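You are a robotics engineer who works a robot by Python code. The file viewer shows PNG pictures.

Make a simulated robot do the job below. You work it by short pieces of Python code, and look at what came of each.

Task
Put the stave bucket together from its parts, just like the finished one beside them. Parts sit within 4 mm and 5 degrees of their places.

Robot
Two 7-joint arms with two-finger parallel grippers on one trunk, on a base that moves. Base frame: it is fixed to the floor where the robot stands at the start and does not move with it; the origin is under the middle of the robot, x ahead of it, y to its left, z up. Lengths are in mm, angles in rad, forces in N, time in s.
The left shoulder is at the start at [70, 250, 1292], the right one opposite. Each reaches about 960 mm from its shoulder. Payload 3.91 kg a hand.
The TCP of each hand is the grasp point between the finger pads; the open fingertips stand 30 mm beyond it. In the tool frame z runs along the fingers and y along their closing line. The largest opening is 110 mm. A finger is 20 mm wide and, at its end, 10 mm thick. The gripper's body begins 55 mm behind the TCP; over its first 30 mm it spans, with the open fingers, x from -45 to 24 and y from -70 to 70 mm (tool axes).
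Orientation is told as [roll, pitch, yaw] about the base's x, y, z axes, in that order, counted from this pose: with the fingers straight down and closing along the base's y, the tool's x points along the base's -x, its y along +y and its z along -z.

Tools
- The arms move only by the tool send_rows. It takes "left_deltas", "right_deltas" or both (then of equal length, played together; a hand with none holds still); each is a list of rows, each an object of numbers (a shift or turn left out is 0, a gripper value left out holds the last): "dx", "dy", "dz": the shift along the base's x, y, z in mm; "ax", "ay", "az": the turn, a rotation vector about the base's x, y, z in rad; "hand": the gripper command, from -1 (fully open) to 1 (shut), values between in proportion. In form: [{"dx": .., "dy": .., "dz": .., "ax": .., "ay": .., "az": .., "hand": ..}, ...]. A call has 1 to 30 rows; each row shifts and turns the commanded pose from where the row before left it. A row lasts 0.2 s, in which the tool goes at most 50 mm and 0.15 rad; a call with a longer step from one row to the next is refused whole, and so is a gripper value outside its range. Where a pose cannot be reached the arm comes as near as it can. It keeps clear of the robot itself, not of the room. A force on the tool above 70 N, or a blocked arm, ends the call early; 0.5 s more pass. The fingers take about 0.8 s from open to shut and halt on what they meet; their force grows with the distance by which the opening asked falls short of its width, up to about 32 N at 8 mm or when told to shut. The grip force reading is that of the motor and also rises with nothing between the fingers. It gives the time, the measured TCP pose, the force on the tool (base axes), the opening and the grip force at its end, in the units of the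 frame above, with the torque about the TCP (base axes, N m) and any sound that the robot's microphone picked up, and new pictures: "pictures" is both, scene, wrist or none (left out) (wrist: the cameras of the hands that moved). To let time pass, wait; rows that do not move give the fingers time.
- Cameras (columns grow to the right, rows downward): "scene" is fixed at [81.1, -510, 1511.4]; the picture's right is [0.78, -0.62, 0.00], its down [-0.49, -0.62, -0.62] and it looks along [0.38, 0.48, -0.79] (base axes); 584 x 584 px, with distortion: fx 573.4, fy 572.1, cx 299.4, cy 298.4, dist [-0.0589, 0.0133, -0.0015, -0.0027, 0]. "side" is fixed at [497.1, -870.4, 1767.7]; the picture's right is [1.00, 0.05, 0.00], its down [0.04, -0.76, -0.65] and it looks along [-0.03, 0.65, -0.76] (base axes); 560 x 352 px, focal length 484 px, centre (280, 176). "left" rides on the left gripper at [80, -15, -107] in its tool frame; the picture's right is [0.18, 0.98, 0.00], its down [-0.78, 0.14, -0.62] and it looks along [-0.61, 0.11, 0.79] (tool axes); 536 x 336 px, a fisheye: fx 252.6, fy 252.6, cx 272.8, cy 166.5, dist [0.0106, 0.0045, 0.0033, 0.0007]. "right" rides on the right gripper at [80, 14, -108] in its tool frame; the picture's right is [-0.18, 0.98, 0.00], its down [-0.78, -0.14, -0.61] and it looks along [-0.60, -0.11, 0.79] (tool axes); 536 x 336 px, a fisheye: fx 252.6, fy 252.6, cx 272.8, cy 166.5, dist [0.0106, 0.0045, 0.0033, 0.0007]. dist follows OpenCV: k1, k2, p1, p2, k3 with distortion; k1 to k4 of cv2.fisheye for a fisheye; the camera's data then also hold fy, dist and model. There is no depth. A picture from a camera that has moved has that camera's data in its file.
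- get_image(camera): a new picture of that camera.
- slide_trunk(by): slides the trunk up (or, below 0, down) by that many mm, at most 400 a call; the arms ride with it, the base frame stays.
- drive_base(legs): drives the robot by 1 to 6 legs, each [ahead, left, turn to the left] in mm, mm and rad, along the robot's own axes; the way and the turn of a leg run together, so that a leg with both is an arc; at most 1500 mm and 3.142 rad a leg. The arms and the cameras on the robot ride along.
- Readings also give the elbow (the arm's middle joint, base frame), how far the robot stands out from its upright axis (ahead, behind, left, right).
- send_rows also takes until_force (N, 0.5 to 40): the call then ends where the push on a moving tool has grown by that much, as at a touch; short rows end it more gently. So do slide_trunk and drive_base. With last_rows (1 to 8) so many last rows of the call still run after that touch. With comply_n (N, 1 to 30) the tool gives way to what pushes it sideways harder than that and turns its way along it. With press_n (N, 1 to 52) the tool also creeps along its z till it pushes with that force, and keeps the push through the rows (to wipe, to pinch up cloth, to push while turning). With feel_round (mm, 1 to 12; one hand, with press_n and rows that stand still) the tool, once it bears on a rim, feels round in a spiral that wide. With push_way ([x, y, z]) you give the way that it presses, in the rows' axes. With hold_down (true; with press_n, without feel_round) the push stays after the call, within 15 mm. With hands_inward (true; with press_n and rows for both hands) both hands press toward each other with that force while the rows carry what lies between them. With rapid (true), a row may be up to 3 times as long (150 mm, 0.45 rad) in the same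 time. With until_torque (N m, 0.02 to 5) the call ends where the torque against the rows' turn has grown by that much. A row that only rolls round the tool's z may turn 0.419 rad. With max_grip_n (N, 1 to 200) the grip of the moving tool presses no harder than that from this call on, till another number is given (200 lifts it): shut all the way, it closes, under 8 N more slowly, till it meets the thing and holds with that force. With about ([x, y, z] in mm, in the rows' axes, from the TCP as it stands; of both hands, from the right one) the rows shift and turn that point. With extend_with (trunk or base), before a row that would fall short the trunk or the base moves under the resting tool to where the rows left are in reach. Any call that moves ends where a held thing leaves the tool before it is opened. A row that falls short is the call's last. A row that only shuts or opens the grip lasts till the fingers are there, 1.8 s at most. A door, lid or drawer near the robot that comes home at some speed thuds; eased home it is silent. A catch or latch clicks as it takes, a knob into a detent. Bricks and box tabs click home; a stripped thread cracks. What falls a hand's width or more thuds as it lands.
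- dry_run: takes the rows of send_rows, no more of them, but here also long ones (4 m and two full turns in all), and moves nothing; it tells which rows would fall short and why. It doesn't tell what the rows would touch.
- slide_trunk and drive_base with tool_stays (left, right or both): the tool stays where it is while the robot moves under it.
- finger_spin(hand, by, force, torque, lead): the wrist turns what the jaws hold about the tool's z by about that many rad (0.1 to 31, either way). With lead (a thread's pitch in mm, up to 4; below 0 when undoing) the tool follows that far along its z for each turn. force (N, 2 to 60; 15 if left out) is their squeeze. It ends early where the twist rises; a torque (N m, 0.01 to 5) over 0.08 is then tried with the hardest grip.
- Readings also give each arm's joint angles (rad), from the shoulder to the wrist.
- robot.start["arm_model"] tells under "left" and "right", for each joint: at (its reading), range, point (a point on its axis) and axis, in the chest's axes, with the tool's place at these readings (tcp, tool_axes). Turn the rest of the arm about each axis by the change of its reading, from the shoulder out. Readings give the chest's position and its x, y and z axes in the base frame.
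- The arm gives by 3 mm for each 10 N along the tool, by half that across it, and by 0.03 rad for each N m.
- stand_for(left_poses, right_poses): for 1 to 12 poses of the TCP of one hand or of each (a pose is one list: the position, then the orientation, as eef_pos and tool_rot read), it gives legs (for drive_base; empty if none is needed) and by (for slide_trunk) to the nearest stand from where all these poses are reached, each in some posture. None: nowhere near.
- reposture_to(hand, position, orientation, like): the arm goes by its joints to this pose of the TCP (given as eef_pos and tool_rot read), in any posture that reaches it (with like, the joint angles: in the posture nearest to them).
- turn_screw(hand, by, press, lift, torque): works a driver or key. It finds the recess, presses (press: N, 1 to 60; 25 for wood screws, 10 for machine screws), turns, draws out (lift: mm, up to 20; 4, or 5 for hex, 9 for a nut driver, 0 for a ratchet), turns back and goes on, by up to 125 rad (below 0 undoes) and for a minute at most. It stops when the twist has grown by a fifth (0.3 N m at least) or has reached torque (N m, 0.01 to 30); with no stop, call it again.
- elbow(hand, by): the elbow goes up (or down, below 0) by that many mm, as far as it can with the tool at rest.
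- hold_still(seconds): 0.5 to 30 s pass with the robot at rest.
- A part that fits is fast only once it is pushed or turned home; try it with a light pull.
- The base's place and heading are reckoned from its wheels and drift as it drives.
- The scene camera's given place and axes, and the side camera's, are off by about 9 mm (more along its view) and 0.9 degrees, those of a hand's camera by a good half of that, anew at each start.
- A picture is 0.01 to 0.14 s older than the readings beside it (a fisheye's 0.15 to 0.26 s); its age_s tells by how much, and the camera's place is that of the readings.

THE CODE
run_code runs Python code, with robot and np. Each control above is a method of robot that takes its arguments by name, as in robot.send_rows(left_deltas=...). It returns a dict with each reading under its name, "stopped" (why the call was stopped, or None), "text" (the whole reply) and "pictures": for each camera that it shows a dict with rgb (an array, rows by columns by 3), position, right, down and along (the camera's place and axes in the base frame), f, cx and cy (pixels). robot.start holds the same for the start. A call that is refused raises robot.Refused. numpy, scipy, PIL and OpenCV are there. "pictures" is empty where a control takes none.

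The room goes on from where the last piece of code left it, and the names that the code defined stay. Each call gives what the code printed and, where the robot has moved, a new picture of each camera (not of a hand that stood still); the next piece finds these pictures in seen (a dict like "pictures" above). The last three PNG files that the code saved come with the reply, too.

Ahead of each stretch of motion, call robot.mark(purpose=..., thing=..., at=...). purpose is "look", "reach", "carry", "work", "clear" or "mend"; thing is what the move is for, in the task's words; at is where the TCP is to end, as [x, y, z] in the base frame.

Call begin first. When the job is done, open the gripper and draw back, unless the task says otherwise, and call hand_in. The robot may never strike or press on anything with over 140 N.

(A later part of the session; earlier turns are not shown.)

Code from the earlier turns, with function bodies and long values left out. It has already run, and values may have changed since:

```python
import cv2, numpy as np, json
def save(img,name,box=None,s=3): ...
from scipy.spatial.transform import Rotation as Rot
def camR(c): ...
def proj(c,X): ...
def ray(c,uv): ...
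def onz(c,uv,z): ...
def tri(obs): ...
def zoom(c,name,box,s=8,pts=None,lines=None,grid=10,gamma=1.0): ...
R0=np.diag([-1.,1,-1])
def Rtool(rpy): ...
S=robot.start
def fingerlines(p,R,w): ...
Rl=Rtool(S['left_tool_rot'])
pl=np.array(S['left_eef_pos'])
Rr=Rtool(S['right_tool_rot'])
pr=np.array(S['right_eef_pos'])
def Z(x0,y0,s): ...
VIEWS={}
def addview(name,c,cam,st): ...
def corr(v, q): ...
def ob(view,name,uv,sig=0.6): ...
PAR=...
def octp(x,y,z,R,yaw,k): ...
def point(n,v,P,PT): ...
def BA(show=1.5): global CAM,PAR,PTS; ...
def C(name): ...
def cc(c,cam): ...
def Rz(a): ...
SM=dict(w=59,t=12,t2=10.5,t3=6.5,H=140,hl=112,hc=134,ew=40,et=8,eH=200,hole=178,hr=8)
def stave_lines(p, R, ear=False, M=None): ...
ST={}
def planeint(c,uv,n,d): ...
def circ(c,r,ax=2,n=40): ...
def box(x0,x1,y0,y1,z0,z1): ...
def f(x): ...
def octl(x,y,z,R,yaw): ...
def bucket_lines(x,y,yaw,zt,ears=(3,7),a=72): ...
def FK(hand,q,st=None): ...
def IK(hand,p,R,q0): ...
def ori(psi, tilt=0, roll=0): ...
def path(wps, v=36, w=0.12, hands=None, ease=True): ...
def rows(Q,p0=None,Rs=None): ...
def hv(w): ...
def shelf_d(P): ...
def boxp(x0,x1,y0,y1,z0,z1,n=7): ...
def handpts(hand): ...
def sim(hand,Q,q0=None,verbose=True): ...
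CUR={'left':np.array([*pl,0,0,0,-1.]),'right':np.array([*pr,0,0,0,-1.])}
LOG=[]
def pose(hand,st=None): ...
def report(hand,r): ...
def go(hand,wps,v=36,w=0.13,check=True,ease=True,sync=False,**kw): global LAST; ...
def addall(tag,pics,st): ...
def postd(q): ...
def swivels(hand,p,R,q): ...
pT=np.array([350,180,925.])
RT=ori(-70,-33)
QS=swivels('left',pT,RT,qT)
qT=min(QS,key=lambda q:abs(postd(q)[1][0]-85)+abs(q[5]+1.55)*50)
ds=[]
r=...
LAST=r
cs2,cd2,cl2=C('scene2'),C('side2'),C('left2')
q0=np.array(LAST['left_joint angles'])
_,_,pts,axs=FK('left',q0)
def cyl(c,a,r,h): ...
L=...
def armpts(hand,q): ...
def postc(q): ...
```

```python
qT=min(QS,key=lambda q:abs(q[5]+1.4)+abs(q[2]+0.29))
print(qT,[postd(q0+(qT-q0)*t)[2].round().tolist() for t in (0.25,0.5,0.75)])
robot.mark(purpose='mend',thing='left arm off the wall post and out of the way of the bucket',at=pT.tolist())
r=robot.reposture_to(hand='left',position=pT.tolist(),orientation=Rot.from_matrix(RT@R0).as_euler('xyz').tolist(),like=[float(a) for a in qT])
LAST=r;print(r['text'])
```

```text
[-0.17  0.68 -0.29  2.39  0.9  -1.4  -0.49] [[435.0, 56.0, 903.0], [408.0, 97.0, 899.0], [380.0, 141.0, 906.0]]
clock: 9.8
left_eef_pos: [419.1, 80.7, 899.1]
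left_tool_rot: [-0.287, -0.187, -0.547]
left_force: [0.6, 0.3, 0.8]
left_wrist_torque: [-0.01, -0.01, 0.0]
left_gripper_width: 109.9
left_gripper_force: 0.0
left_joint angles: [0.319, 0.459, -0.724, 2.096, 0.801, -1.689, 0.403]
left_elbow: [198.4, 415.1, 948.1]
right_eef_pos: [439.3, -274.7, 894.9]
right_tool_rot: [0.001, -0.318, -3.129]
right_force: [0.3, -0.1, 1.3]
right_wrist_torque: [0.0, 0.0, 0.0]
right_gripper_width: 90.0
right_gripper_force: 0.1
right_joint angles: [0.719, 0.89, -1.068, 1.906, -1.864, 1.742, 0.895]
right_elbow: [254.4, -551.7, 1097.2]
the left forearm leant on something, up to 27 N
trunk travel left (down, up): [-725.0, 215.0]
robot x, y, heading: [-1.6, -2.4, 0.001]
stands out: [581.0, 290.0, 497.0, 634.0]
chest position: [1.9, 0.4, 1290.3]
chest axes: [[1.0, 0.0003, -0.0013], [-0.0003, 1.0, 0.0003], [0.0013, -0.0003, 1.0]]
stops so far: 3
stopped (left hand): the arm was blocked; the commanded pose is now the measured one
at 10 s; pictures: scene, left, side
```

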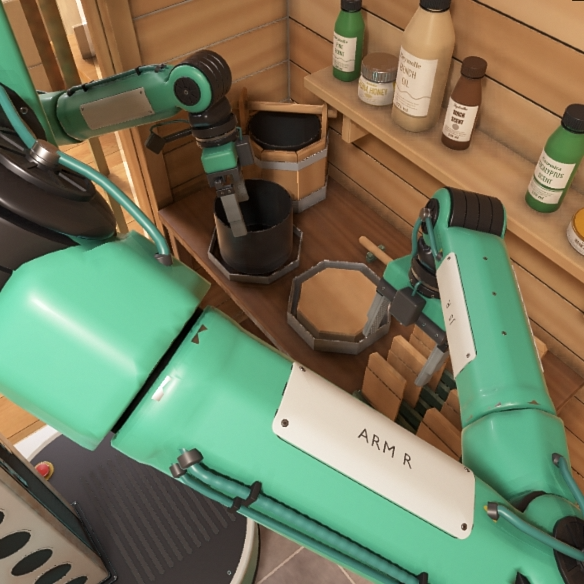

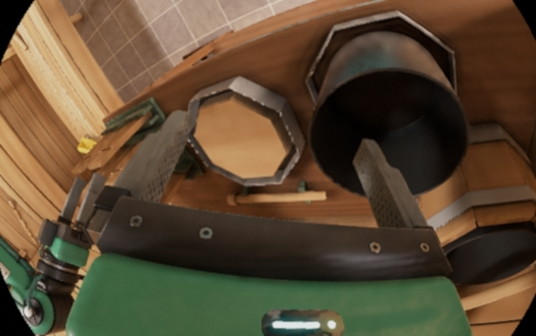

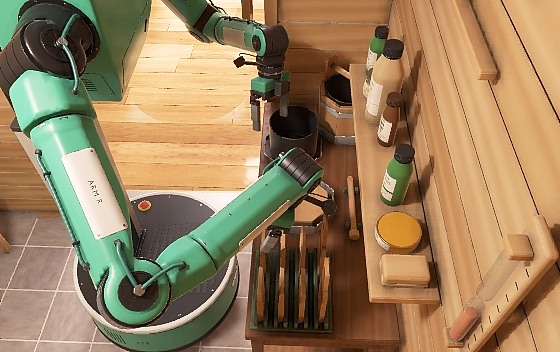

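```python
addall('3',{k:v for k,v in seen.items() if k!='right'},LAST)
q1=np.array(LAST['left_joint angles']);print(postc(q1),(q1-q0)/(qT-q0))
rr=robot.get_image(camera='right');print(rr.keys())
zoom(seen['side'],'a.png',(0,0,330,230),4)
zoom(seen['scene'],'b.png',(0,0,260,300),4)
zoom(rr['pictures']['right'],'c.png',(0,0,270,336),4,gamma=0.9)
```

```text
46.73850010125365 [0.39 0.45 0.38 0.41 0.41 0.44 0.39]
dict_keys(['stopped', 'text', 'taken', 'pictures'])
at 10 s; pictures: a.png, b.png, c.png
```

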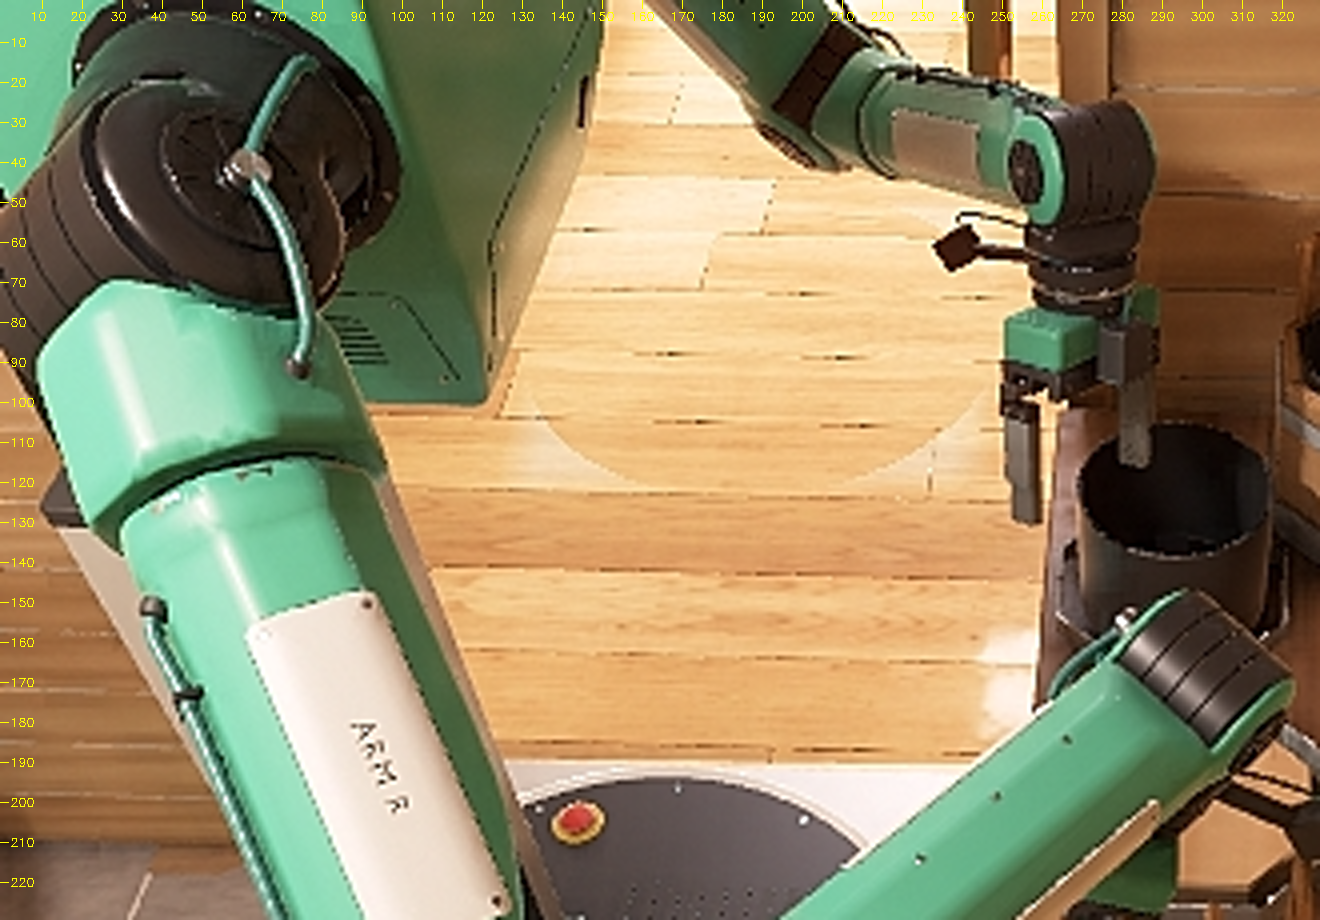

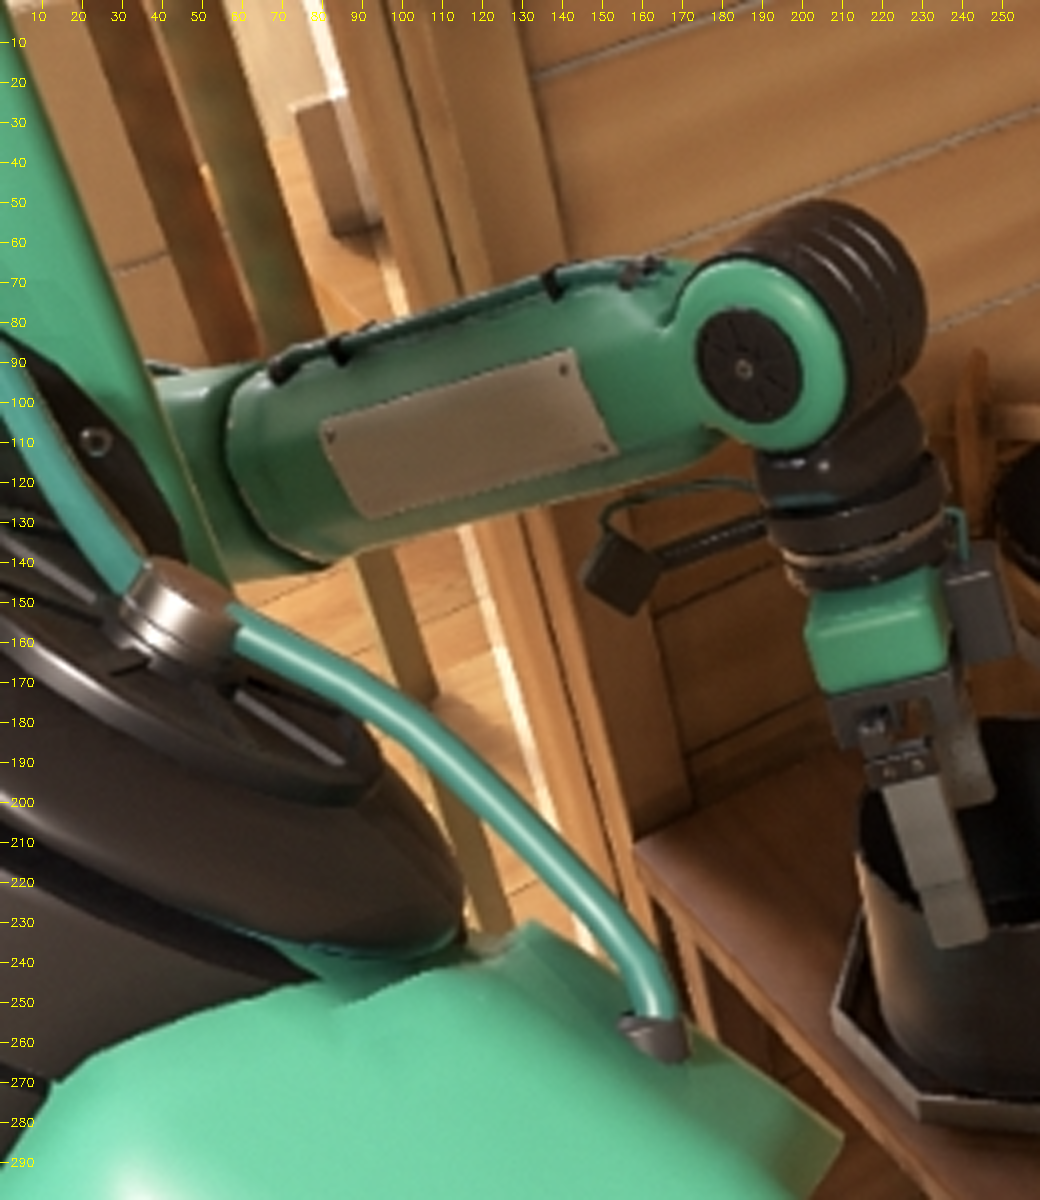

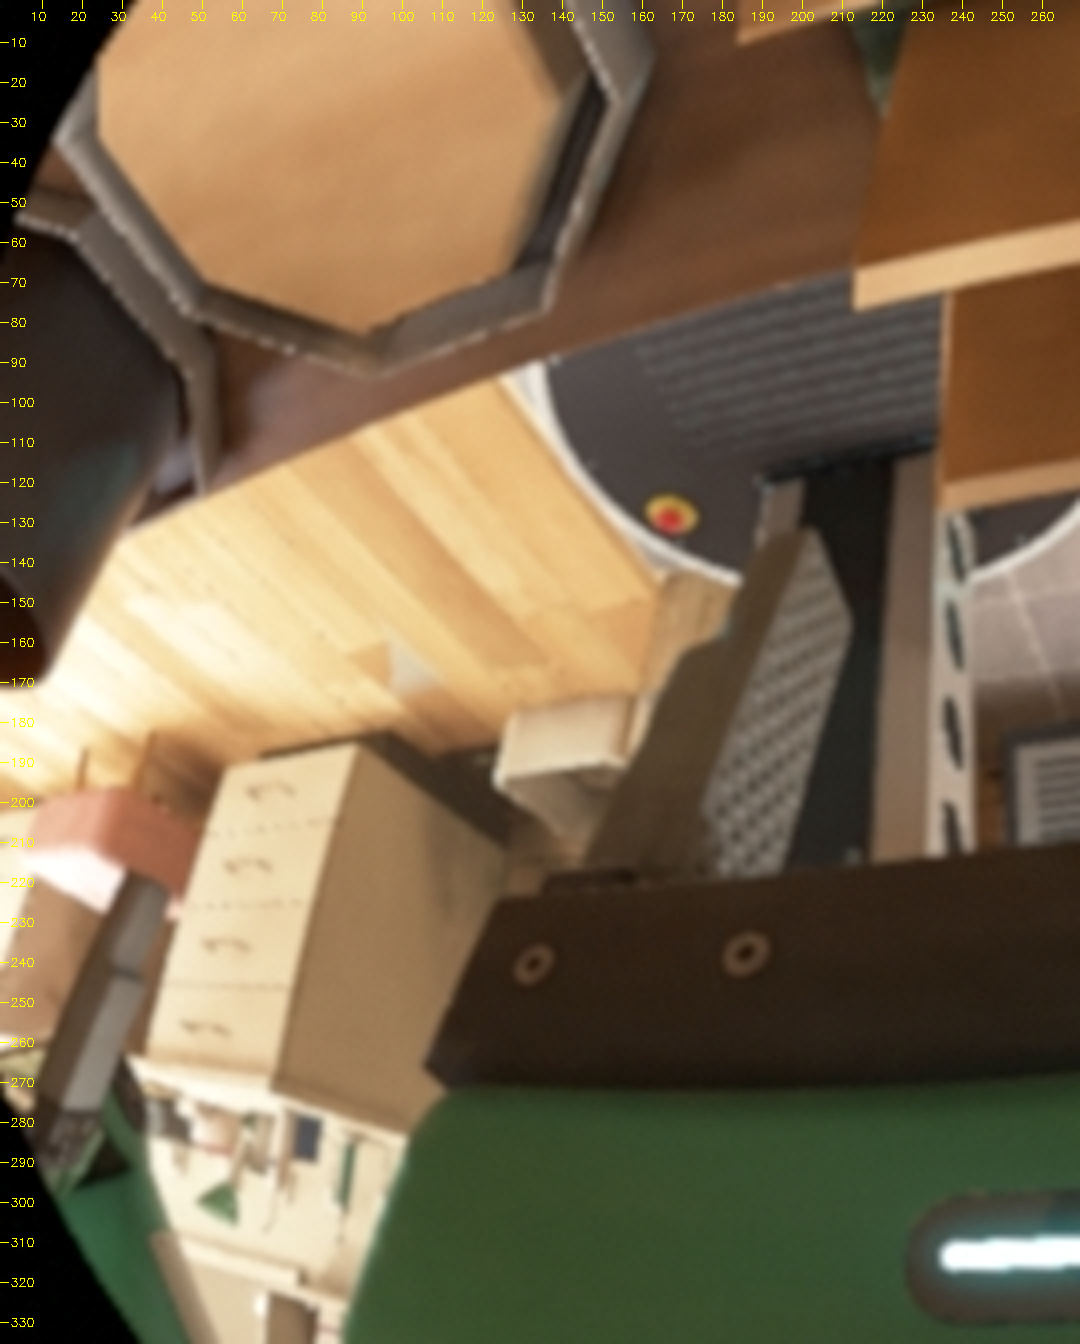

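```python
r=robot.hold_still(seconds=0.5);LAST=r;print(r['text'])
for q in (S['left_joint angles'],LOG[0]['left_joint angles'],q0,q1): print(armpts('left',q)[:,1].max())
cs3,cd3=C('scene3'),C('side3')
def vplane(c,uv):
    d=ray(c,uv)[0];return c['position'][:2],d[:2]/np.linalg.norm(d[:2])
def vint(a,b):
    t=np.linalg.solve(np.c_[a[1],-b[1]],b[0]-a[0]);return a[0]+t[0]*a[1]
for su in ((36,20),(54,20),(100,160)):
    for du in ((243,5),(250,5)):
        print(su,du,vint(vplane(cs3,su),vplane(cd3,du)))
print('threshold',onz(cd3,[(135,190),(240,191),(10,210),(45,210)],0))
```

```text
clock: 10.4
left_eef_pos: [418.7, 80.1, 899.7]
left_tool_rot: [-0.287, -0.187, -0.547]
left_force: [0.0, -0.4, 0.0]
left_mean force: [0.34, 0.16, -0.02]
left_wrist_torque: [0.02, -0.03, -0.02]
left_gripper_width: 109.9
left_gripper_force: 0.1
left_joint angles: [0.319, 0.457, -0.724, 2.096, 0.801, -1.689, 0.403]
left_elbow: [197.4, 414.1, 950.7]
right_eef_pos: [440.6, -275.0, 895.1]
right_tool_rot: [0.001, -0.318, -3.129]
right_force: [-0.9, 0.0, 0.3]
right_mean force: [-0.04, 0.09, -0.16]
right_wrist_torque: [0.02, -0.03, -0.02]
right_gripper_width: 90.0
right_gripper_force: 0.0
right_joint angles: [0.719, 0.89, -1.068, 1.904, -1.864, 1.742, 0.894]
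right_elbow: [254.4, -551.7, 1097.2]
the left forearm leant on something, up to 13 N
trunk travel left (down, up): [-725.0, 215.0]
robot x, y, heading: [-1.7, -2.6, 0.001]
stands out: [581.0, 290.0, 496.0, 634.0]
chest position: [2.6, -1.2, 1291.5]
chest axes: [[1.0, 0.0, -0.0012], [0.0, 1.0, 0.0009], [0.0012, -0.0009, 1.0]]
stops so far: 3
368.6103361809516
396.9288913729855
412.85406589959837
485.73456528697466
(36, 20) (243, 5) [309.2  492.36]
(36, 20) (250, 5) [323.57 555.05]
(54, 20) (243, 5) [319.1  419.28]
(54, 20) (250, 5) [333.24 474.15]
(100, 160) (243, 5) [319.13 419.06]
(100, 160) (250, 5) [333.27 473.9 ]
threshold [[-253.52  490.45   -0.  ]
 [ 236.65  509.48   -0.  ]
 [-789.35  348.      0.  ]
 [-631.48  356.04    0.  ]]
at 10 s; pictures: scene, side
```

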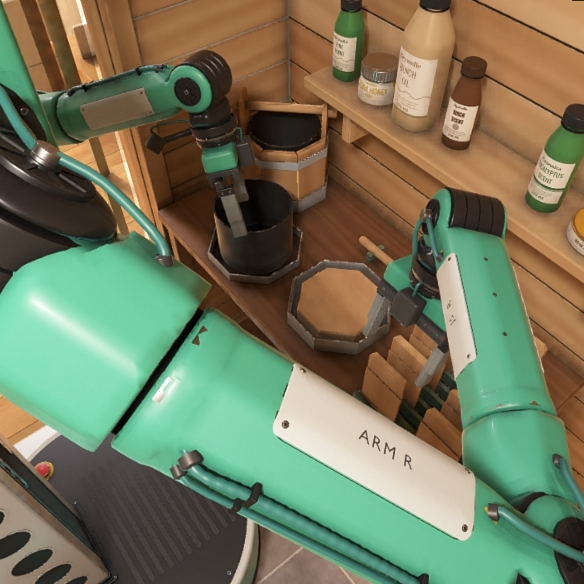

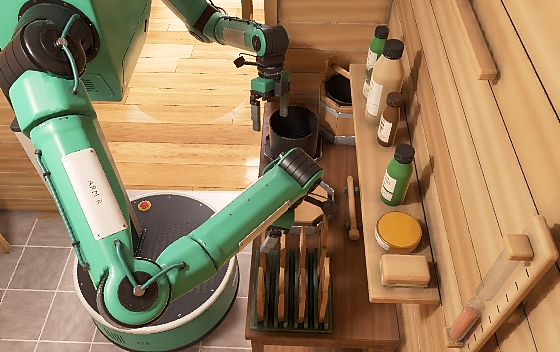

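```python
q1=np.array(LAST['left_joint angles'])
def clr(q):
    s=armpts('left',q);return 486-s[:,1].max(),np.hypot(s[:,0]-319,s[:,1]-419).min()-18,postc(q)
print([np.round(clr(q)) for q in (S['left_joint angles'],LOG[0]['left_joint angles'],q0,q1)])
for pT,o_ in ((np.array([350,180,925.]),(-70,-33)),(np.array([350,170,915.]),(-70,-30)),(np.array([355,150,915.]),(-70,-30))):
    RT=ori(*o_);QS=swivels('left',pT,RT,[-0.24,0.32,-0.07,2.39,0.78,-1.7,-0.76]);print(pT)
    for qq in QS[::1]:
        if -1.85<qq[5]<-1.6:
            c=np.array([clr(q1+(qq-q1)*t) for t in [0,.03,.1,.2,.4,.6,.8,1]]);print(qq,postd(qq)[1].round(),c[:,0].round(),c[:,1:].min(0).round())
```

```text
[array([117.,  33.,  15.]), array([89.,  5., -4.]), array([ 73., -11.,   2.]), array([ 1., 28., 47.])]
[350. 180. 925.]
[-0.24  0.39 -0.1   2.39  0.81 -1.64 -0.7 ] [  3. 401. 926.] [ 1.  1.  2.  4.  7. 11. 15. 19.] [28. 42.]
[-0.24  0.32 -0.06  2.39  0.78 -1.7  -0.76] [ -2. 374. 917.] [ 1.  2.  5.  9. 18. 28. 39. 49.] [28. 42.]
[-0.24  0.32 -0.06  2.39  0.78 -1.7  -0.76] [ -2. 374. 917.] [ 1.  2.  5.  9. 18. 28. 39. 49.] [28. 42.]
[-0.25  0.24 -0.03  2.39  0.75 -1.75 -0.82] [ -5. 346. 909.] [ 1.  3.  8. 15. 30. 46. 63. 79.] [28. 41.]
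[-0.25  0.17  0.01  2.39  0.72 -1.8  -0.88] [ -6. 318. 904.] [  1.   4.  10.  20.  41.  64.  87. 110.] [28. 40.]
[350. 170. 915.]
[-0.2   0.46 -0.21  2.38  0.76 -1.61 -0.62] [ 19. 422. 933.] [ 1.  1.  0. -0. -2. -2. -3. -4.] [28. 47.]
[-0.21  0.38 -0.17  2.38  0.74 -1.66 -0.67] [ 11. 396. 923.] [ 1.  2.  3.  5.  9. 14. 19. 24.] [28. 47.]
[-0.23  0.31 -0.13  2.38  0.71 -1.71 -0.73] [  5. 370. 914.] [ 1.  2.  5. 10. 20. 30. 42. 53.] [28. 47.]
[-0.23  0.31 -0.13  2.38  0.71 -1.71 -0.73] [  5. 370. 914.] [ 1.  2.  5. 10. 20. 30. 42. 53.] [28. 47.]
[-0.23  0.24 -0.09  2.38  0.67 -1.76 -0.79] [ -0. 342. 907.] [ 1.  3.  8. 15. 31. 47. 65. 83.] [28. 47.]
[-0.24  0.16 -0.05  2.38  0.63 -1.81 -0.86] [ -3. 314. 902.] [  1.   4.  11.  21.  42.  65.  89. 114.] [28. 47.]
[355. 150. 915.]
[-0.16  0.42 -0.27  2.37  0.72 -1.62 -0.58] [ 32. 409. 925.] [1. 1. 2. 2. 3. 5. 7. 9.] [28. 47.]
[-0.18  0.35 -0.23  2.37  0.69 -1.67 -0.64] [ 23. 384. 916.] [ 1.  2.  4.  7. 14. 21. 28. 36.] [28. 47.]
[-0.2   0.28 -0.19  2.37  0.66 -1.72 -0.71] [ 15. 357. 909.] [ 1.  3.  7. 12. 24. 37. 51. 65.] [28. 47.]
[-0.2   0.28 -0.19  2.37  0.66 -1.72 -0.71] [ 15. 357. 909.] [ 1.  3.  7. 12. 24. 37. 51. 65.] [28. 47.]
[-0.21  0.21 -0.15  2.37  0.62 -1.77 -0.77] [ 10. 330. 903.] [ 1.  3.  9. 18. 35. 54. 74. 95.] [28. 47.]
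[-0.22  0.14 -0.11  2.37  0.58 -1.81 -0.83] [  5. 303. 899.] [  1.   4.  12.  23.  46.  71.  98. 125.] [28. 47.]
at 10 s; pictures: none, as the robot has not moved
```

```python
pT=np.array([350,180,925.]);RT=ori(-70,-33)
qT,e=IK('left',pT,RT,[-0.25,0.17,0.01,2.39,0.72,-1.8,-0.88])
print(qT,[postd(q1+(qT-q1)*t)[2].round().tolist() for t in (0.25,0.5,0.75)])
robot.mark(purpose='mend',thing='left arm off the glass door and out of the way of the bucket',at=pT.tolist())
r=robot.reposture_to(hand='left',position=pT.tolist(),orientation=Rot.from_matrix(RT@R0).as_euler('xyz').tolist(),like=[float(a) for a in qT])
LAST=r;print(r['text']);print(clr(np.array(r['left_joint angles'])))
```

```text
[-0.25  0.17  0.01  2.39  0.72 -1.8  -0.88] [[408.0, 85.0, 917.0], [396.0, 105.0, 927.0], [378.0, 138.0, 929.0]]
clock: 11.6
left_eef_pos: [406.2, 92.3, 906.3]
left_tool_rot: [-0.31, -0.297, -0.682]
left_force: [-0.5, 0.2, -1.1]
left_wrist_torque: [0.01, 0.0, -0.01]
left_gripper_width: 109.9
left_gripper_force: 0.0
left_joint angles: [0.199, 0.445, -0.588, 2.161, 0.808, -1.679, 0.161]
left_elbow: [157.7, 410.4, 937.6]
right_eef_pos: [440.9, -274.7, 895.3]
right_tool_rot: [0.001, -0.318, -3.129]
right_force: [0.8, 0.3, 1.1]
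right_wrist_torque: [-0.02, 0.03, 0.04]
right_gripper_width: 90.0
right_gripper_force: 0.0
right_joint angles: [0.719, 0.89, -1.068, 1.904, -1.864, 1.742, 0.894]
right_elbow: [254.4, -551.7, 1097.2]
the left forearm leant on something, up to 22 N
trunk travel left (down, up): [-726.0, 214.0]
robot x, y, heading: [-1.6, -2.5, 0.001]
stands out: [581.0, 290.0, 493.0, 634.0]
chest position: [3.0, -0.9, 1291.6]
chest axes: [[1.0, 0.0, -0.0015], [0.0, 1.0, 0.0007], [0.0015, -0.0007, 1.0]]
stops so far: 4
stopped (left hand): the arm was blocked; the commanded pose is now the measured one
(np.float64(3.1295006742415126), np.float64(49.640520003651375), np.float64(57.69380987356716))
at 12 s; pictures: scene, left, side
```

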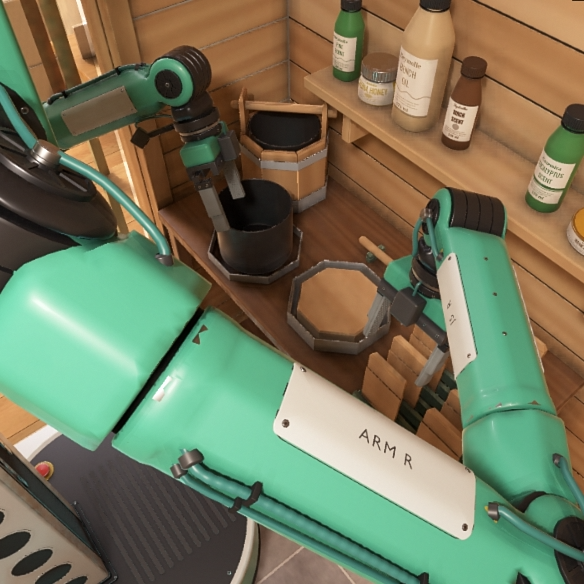

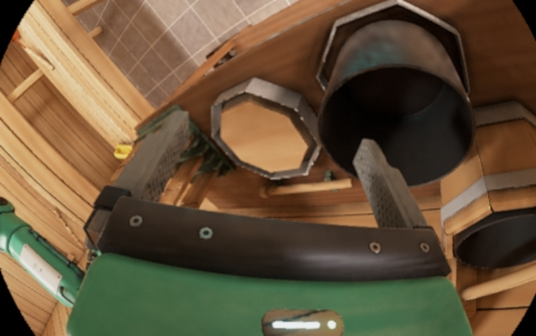

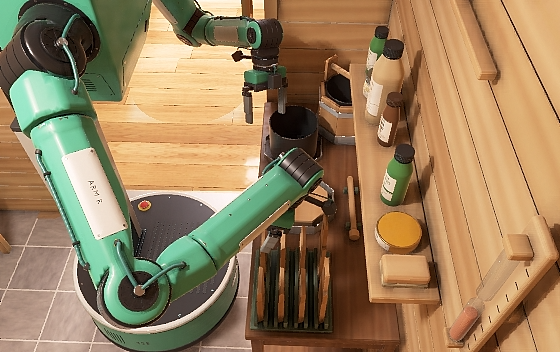

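```python
q2=np.array(LAST['left_joint angles']);p2,R2,_,_=FK('left',q2)
for qq in swivels('left',p2,R2,q2):
    if qq[5]<-1.6 and qq[5]>-2.0: print(qq,postd(qq)[1].round(),np.round(clr(qq)))
robot.mark(purpose='mend',thing='left elbow off the glass door',at=LAST['left_eef_pos'])
r=robot.elbow(hand='left',by=-25);LAST=r;print(r['text'])
q3=np.array(LAST['left_joint angles']);print(clr(q3))
for qq in ([-0.24,0.40,-0.09,2.4,0.82,-1.64,-0.72],[-0.22,0.46,-0.15,2.39,0.84,-1.58,-0.65]):
    print(np.array([clr(q3+(np.array(qq)-q3)*t)[0] for t in np.linspace(0,1,9)]).round())
```

```text
[ 0.24  0.5  -0.65  2.16  0.84 -1.63  0.21] [172. 431. 948.] [-15.  35.  49.]
[ 0.2   0.45 -0.59  2.16  0.81 -1.68  0.16] [160. 412. 935.] [ 3. 50. 58.]
[ 0.2   0.45 -0.59  2.16  0.81 -1.68  0.16] [160. 412. 935.] [ 3. 50. 58.]
[ 0.16  0.39 -0.53  2.16  0.77 -1.73  0.11] [148. 393. 924.] [23. 65. 67.]
[ 0.13  0.33 -0.48  2.16  0.73 -1.78  0.06] [137. 371. 915.] [45. 80. 75.]
[ 0.1   0.27 -0.43  2.16  0.68 -1.82  0.  ] [126. 349. 907.] [69. 96. 83.]
[ 0.07  0.21 -0.38  2.16  0.63 -1.87 -0.06] [117. 326. 900.] [ 93. 110.  92.]
[ 0.05  0.15 -0.33  2.16  0.58 -1.91 -0.12] [108. 303. 895.] [119. 125.  99.]
[ 0.03  0.09 -0.29  2.16  0.53 -1.95 -0.18] [100. 279. 892.] [145. 138. 106.]
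[ 0.01  0.02 -0.25  2.16  0.47 -1.98 -0.25] [ 94. 255. 891.] [170. 150. 111.]
clock: 12.3
left_eef_pos: [406.2, 92.5, 906.4]
left_tool_rot: [-0.314, -0.294, -0.68]
left_force: [0.3, -0.4, -0.1]
left_wrist_torque: [0.02, 0.04, -0.03]
left_gripper_width: 109.9
left_gripper_force: 0.0
left_joint angles: [0.12, 0.321, -0.468, 2.159, 0.721, -1.787, 0.049]
left_elbow: [134.3, 368.1, 913.8]
right_eef_pos: [440.5, -274.7, 895.1]
right_tool_rot: [0.001, -0.318, -3.129]
right_force: [-0.1, -1.5, 0.0]
right_wrist_torque: [0.01, 0.01, 0.01]
right_gripper_width: 90.0
right_gripper_force: 0.0
right_joint angles: [0.719, 0.89, -1.07, 1.904, -1.864, 1.742, 0.894]
right_elbow: [254.4, -551.7, 1097.2]
the left forearm leant on something, up to 6 N
trunk travel left (down, up): [-726.0, 214.0]
robot x, y, heading: [-1.6, -2.4, 0.001]
stands out: [581.0, 290.0, 444.0, 634.0]
chest position: [2.6, -0.8, 1291.7]
chest axes: [[1.0, 0.0, -0.0012], [0.0, 1.0, 0.0007], [0.0012, -0.0007, 1.0]]
stops so far: 4
(np.float64(49.18546158428666), np.float64(83.10133813662051), np.float64(76.45410938750324))
[49. 45. 41. 37. 33. 29. 25. 20. 16.]
[49. 42. 35. 28. 21. 14.  7.  0. -7.]
at 12 s; pictures: scene, side
```

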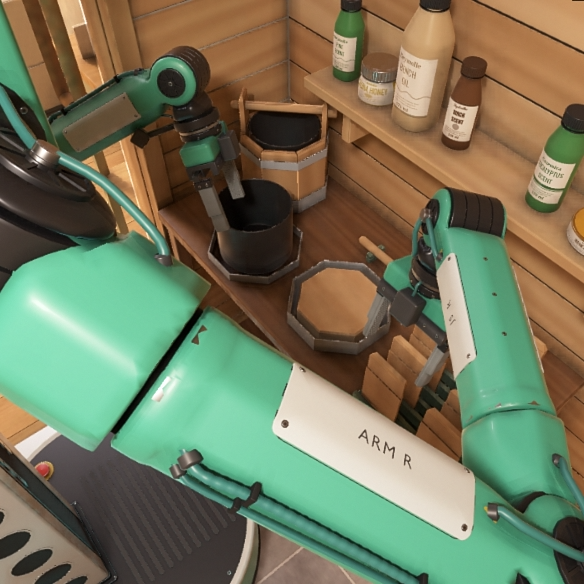

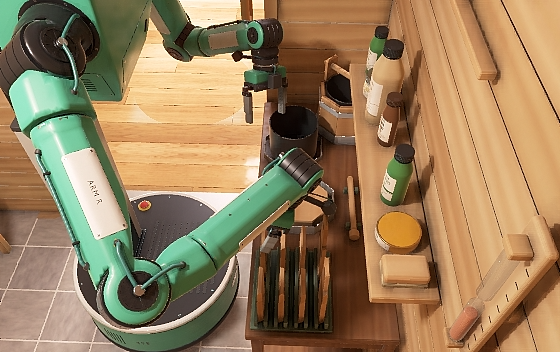

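```python
def angles(R,near=None):
    M=R0@R  # = Rz(-psi) Ry(tilt) Rx(roll)
    a=Rot.from_matrix(M).as_euler('ZYX',degrees=True);a=np.array([-a[0],a[1],a[2]])
    if near is not None: a[0]+=360*np.round((near-a[0])/360)
    return a
p,R=pose('left');a=angles(R);print(a,np.abs(ori(*a)-R).max())
CUR['left']=np.array([*p,*a,-1])
def viewfrom(hand,p,R):
    ref=C(hand+'0');p0_,R0_=(pl,Rl) if hand=='left' else (pr,Rr)
    c=dict(ref);c['position']=p+R@R0_.T@(ref['position']-p0_)
    for k in('right','down','along'): c[k]=R@R0_.T@ref[k]
    return c
for t in ([320,120,900,-52,-33,-5],[330,120,880,-52,-38,-5],[330,110,870,-50,-42,0],[340,130,880,-55,-40,-10],[310,100,860,-45,-42,-5]):
    Q=path([CUR['left'],t+[-1]]);o=sim('left',Q,verbose=False)
    c=viewfrom('left',np.array(t[:3],float),ori(*t[3:]))
    print(t,o[-1,7:],o[-1,4:7].round(),[round(clr(q)[0]) for q in o[:,7:]],robot.dry_run(left_deltas=rows(Q))['text'])
    print('   ',c['position'].round(),proj(c,[[510,-81,732],[510,-160,732],[590,-81,732],[430,-81,732],[510,-160,845],[510,-3,887],[510,-160,887]]).round().tolist())
```

```text
[-38.96 -16.84  17.99] 2.220446049250313e-16
[320, 120, 900, -52, -33, -5] [-0.26  0.54 -0.56  2.46  0.26 -1.34 -0.06] [ -2. 446. 949.] [50, 42, 25, 8, -8, -23, -31] every row is in reach
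    [224. 201. 942.] [[260.0, 126.0], [231.0, 138.0], [288.0, 141.0], [226.0, 109.0], [227.0, 194.0], [297.0, 209.0], [226.0, 216.0]]
[330, 120, 880, -52, -38, -5] [-0.32  0.53 -0.51  2.4   0.29 -1.16 -0.13] [-24. 445. 954.] [50, 41, 23, 6, -10, -24, -30] every row is in reach
    [232. 204. 911.] [[258.0, 119.0], [228.0, 130.0], [286.0, 133.0], [221.0, 102.0], [223.0, 188.0], [292.0, 210.0], [222.0, 211.0]]
[330, 110, 870, -50, -42, 0] [-0.36  0.51 -0.47  2.35  0.39 -1.06 -0.2 ] [-36. 438. 954.] [50, 42, 25, 9, -5, -17, -23] every row is in reach
    [234. 199. 893.] [[272.0, 113.0], [241.0, 120.0], [300.0, 128.0], [235.0, 94.0], [232.0, 180.0], [301.0, 210.0], [229.0, 203.0]]
[340, 130, 880, -55, -40, -10] [-0.34  0.56 -0.5   2.39  0.25 -1.08 -0.14] [-28. 453. 960.] [50, 42, 25, 9, -7, -21, -33, -38] every row is in reach
    [240. 213. 905.] [[244.0, 112.0], [216.0, 123.0], [274.0, 123.0], [205.0, 97.0], [214.0, 182.0], [282.0, 201.0], [214.0, 205.0]]
[310, 100, 860, -45, -42, -5] [-0.44  0.46 -0.56  2.37  0.06 -1.01 -0.02] [-68. 420. 956.] [50, 43, 30, 19, 8, 1, -4, -5] every row is in reach
    [201. 173. 882.] [[255.0, 117.0], [222.0, 125.0], [281.0, 131.0], [222.0, 100.0], [217.0, 185.0], [293.0, 214.0], [215.0, 209.0]]
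at 12 s; pictures: scene, side
```

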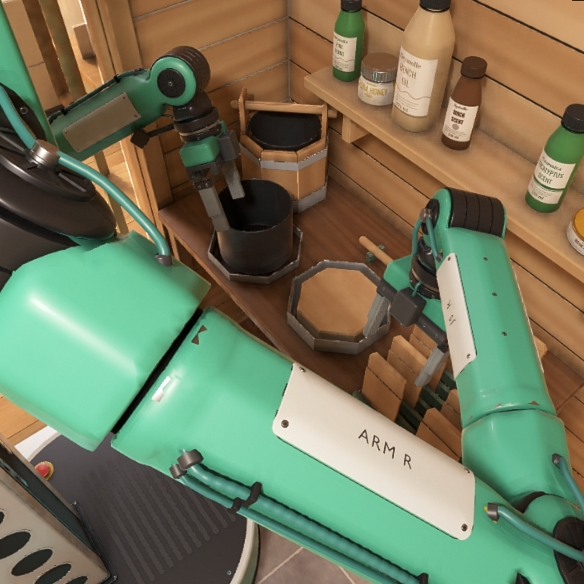

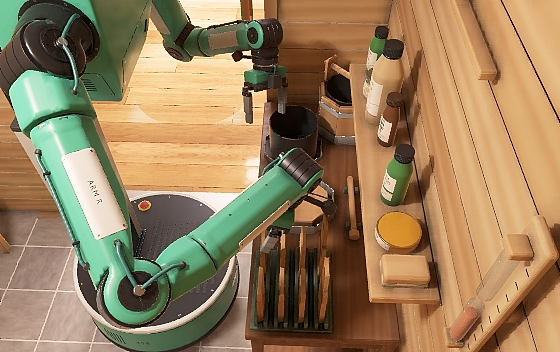

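```python
from scipy.spatial import cKDTree
def fingerpts(w): return np.vstack([boxp(-10,10,s*w/2,s*(w/2+15),30,-55,5) for s in (1,-1)])
def leftcloud():
    p,R=pose('left');return np.vstack([np.vstack([handpts('left'),fingerpts(110)])@R.T+p,armpts('left',LAST['left_joint angles'])])
LT=cKDTree(leftcloud())
def dleft(r,q):
    R=ori(*r[3:6]);P=np.vstack([np.vstack([handpts('right'),fingerpts(20)])@R.T+r[:3],armpts('right',q)])
    return LT.query(P)[0].min()
B=np.array([510,-81.])
def st_xy(th,rad): return B+rad*np.array([np.cos(np.radians(th+0.6)),np.sin(np.radians(th+0.6))])
qr=np.array(LAST['right_joint angles'])
for th,psi,tl,z in ((45,-225,30,850),(45,-225,25,850),(45,-45,0,850),(45,-45,-10,850),(90,-180,15,900),(135,-135,0,850),(315,45,0,850),(315,45,-12,850),(270,0,0,900)):
    for dz in (0,40):
        xy=st_xy(th,79);t=[*xy,z+dz,psi,tl,0,1]
        Q=path([CUR['right'],[470,-200,950,(psi-180)/2,0,0,1],t]);o=sim('right',Q,verbose=False)
        print(th,psi,tl,dz,'err %.3f shelf %.0f %.0f left %.0f'%(o[-1,0],o[-1,1],o[-1,2],dleft(Q[-1],o[-1,7:])),o[-1,7:])
```

```text
45 -225 30 0 err 0.000 shelf 23 69 left 33 [ 0.83  0.18 -1.35  1.52 -2.77  1.8   1.98]
45 -225 30 40 err 0.000 shelf 30 81 left 47 [ 0.88  0.19 -1.33  1.59 -2.73  1.87  1.98]
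45 -225 25 0 err 0.000 shelf 15 60 left 51 [ 0.83  0.2  -1.31  1.52 -2.7   1.77  1.96]
45 -225 25 40 err 0.000 shelf 24 76 left 64 [ 0.87  0.21 -1.29  1.59 -2.66  1.85  1.96]
45 -45 0 0 err 0.000 shelf 19 15 left 68 [ 1.02  0.31 -1.45  1.47 -2.09  1.46 -1.2 ]
45 -45 0 40 err 0.000 shelf 0 27 left 68 [ 1.06  0.33 -1.43  1.53 -2.05  1.52 -1.17]
45 -45 -10 0 err 0.000 shelf 21 33 left 47 [ 1.05  0.28 -1.53  1.5  -2.22  1.51 -1.09]
45 -45 -10 40 err 0.000 shelf 11 52 left 49 [ 1.09  0.3  -1.5   1.57 -2.18  1.58 -1.08]
90 -180 15 0 err 0.000 shelf 38 127 left 44 [ 0.83  0.31 -1.28  1.82 -2.51  1.67  1.3 ]
90 -180 15 40 err 0.000 shelf 56 133 left 51 [ 0.88  0.31 -1.25  1.87 -2.45  1.75  1.32]
135 -135 0 0 err 0.000 shelf 71 123 left 43 [ 0.81  0.38 -1.35  1.8  -2.27  1.62  0.54]
135 -135 0 40 err 0.000 shelf 71 134 left 47 [ 0.85  0.39 -1.32  1.87 -2.22  1.69  0.57]
315 45 0 0 err 0.000 shelf 19 15 left 201 [ 1.1   0.56 -1.57  1.59 -1.98  1.34 -2.84]
315 45 0 40 err 0.000 shelf 1 26 left 199 [ 1.15  0.58 -1.54  1.66 -1.95  1.4  -2.82]
315 45 -12 0 err 0.000 shelf 24 38 left 201 [ 1.07  0.65 -1.57  1.7  -2.08  1.13 -2.8 ]
315 45 -12 40 err 0.000 shelf 14 55 left 203 [ 1.11  0.67 -1.54  1.76 -2.05  1.2  -2.79]
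270 0 0 0 err 0.000 shelf 66 83 left 183 [ 1.07  0.7  -1.47  1.86 -2.01  1.46 -1.97]
270 0 0 40 err 0.000 shelf 67 84 left 192 [ 1.11  0.71 -1.43  1.91 -1.95  1.53 -1.95]
at 12 s; pictures: none, as the robot has not moved
```

```python
def snap(tag,cams=('right','left','scene','side'),n=3):
    out={}
    for cam in cams:
        ps=[robot.get_image(camera=cam)['pictures'][cam] for _ in range(n)]
        c=dict(ps[-1]);c['rgb']=np.mean([p['rgb'] for p in ps],0).round().astype(np.uint8)
        if n>1 and cam in('left','right') and tag=='4': print([p['position'] for p in ps])
        addview(cam+tag,c,cam,LAST);out[cam]=C(cam+tag)
    return out
V=snap('4')
for h in('left','right'):
    p,R=pose(h);print(h,(VIEWS[h+'4']['position']-p)@R,(camR(VIEWS[h+'4'])@R).round(4).tolist())
SM.update(w=60)
def base_lines(P=None):
    P=P or PAR;return [octl(P['bx'],P['by'],z,R,P['byaw']) for z,R in ((P['plz'],P['plR']),(P['lhz'],P['lhR']),(P['tz'],P['lhR']))]
L=sum([stave_lines(p,Rz(np.pi+0.013),n[1]=='3') for n,p in ST.items() if n[1] in '01'],[])+base_lines()
zoom(V['right'],'a.png',(200,0,480,140),5,lines=[proj(V['right'],l) for l in L])
zoom(V['right'],'b.png',(0,0,180,110),7,lines=[proj(V['right'],l) for l in L])
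zoom(V['left'],'c.png',(195,65,335,200),8,lines=[proj(V['left'],l) for l in base_lines()])
```

```text
[array([ 549.5, -286.5,  972.1]), array([ 549.5, -286.5,  972.1]), array([ 549.5, -286.5,  972.1])]
[array([334.1, 175. , 986. ]), array([334.1, 175. , 986. ]), array([334.1, 175. , 986. ])]
left [  80.24  -15.3  -108.02] [[0.1759, 0.9845, -0.0021], [-0.775, 0.1372, -0.6168], [-0.6069, 0.1102, 0.7871]]
right [  79.31   13.28 -107.16] [[-0.1776, 0.9842, 0.0013], [-0.7769, -0.1394, -0.614], [-0.6042, -0.1101, 0.7893]]
at 12 s; pictures: a.png, b.png, c.png
```

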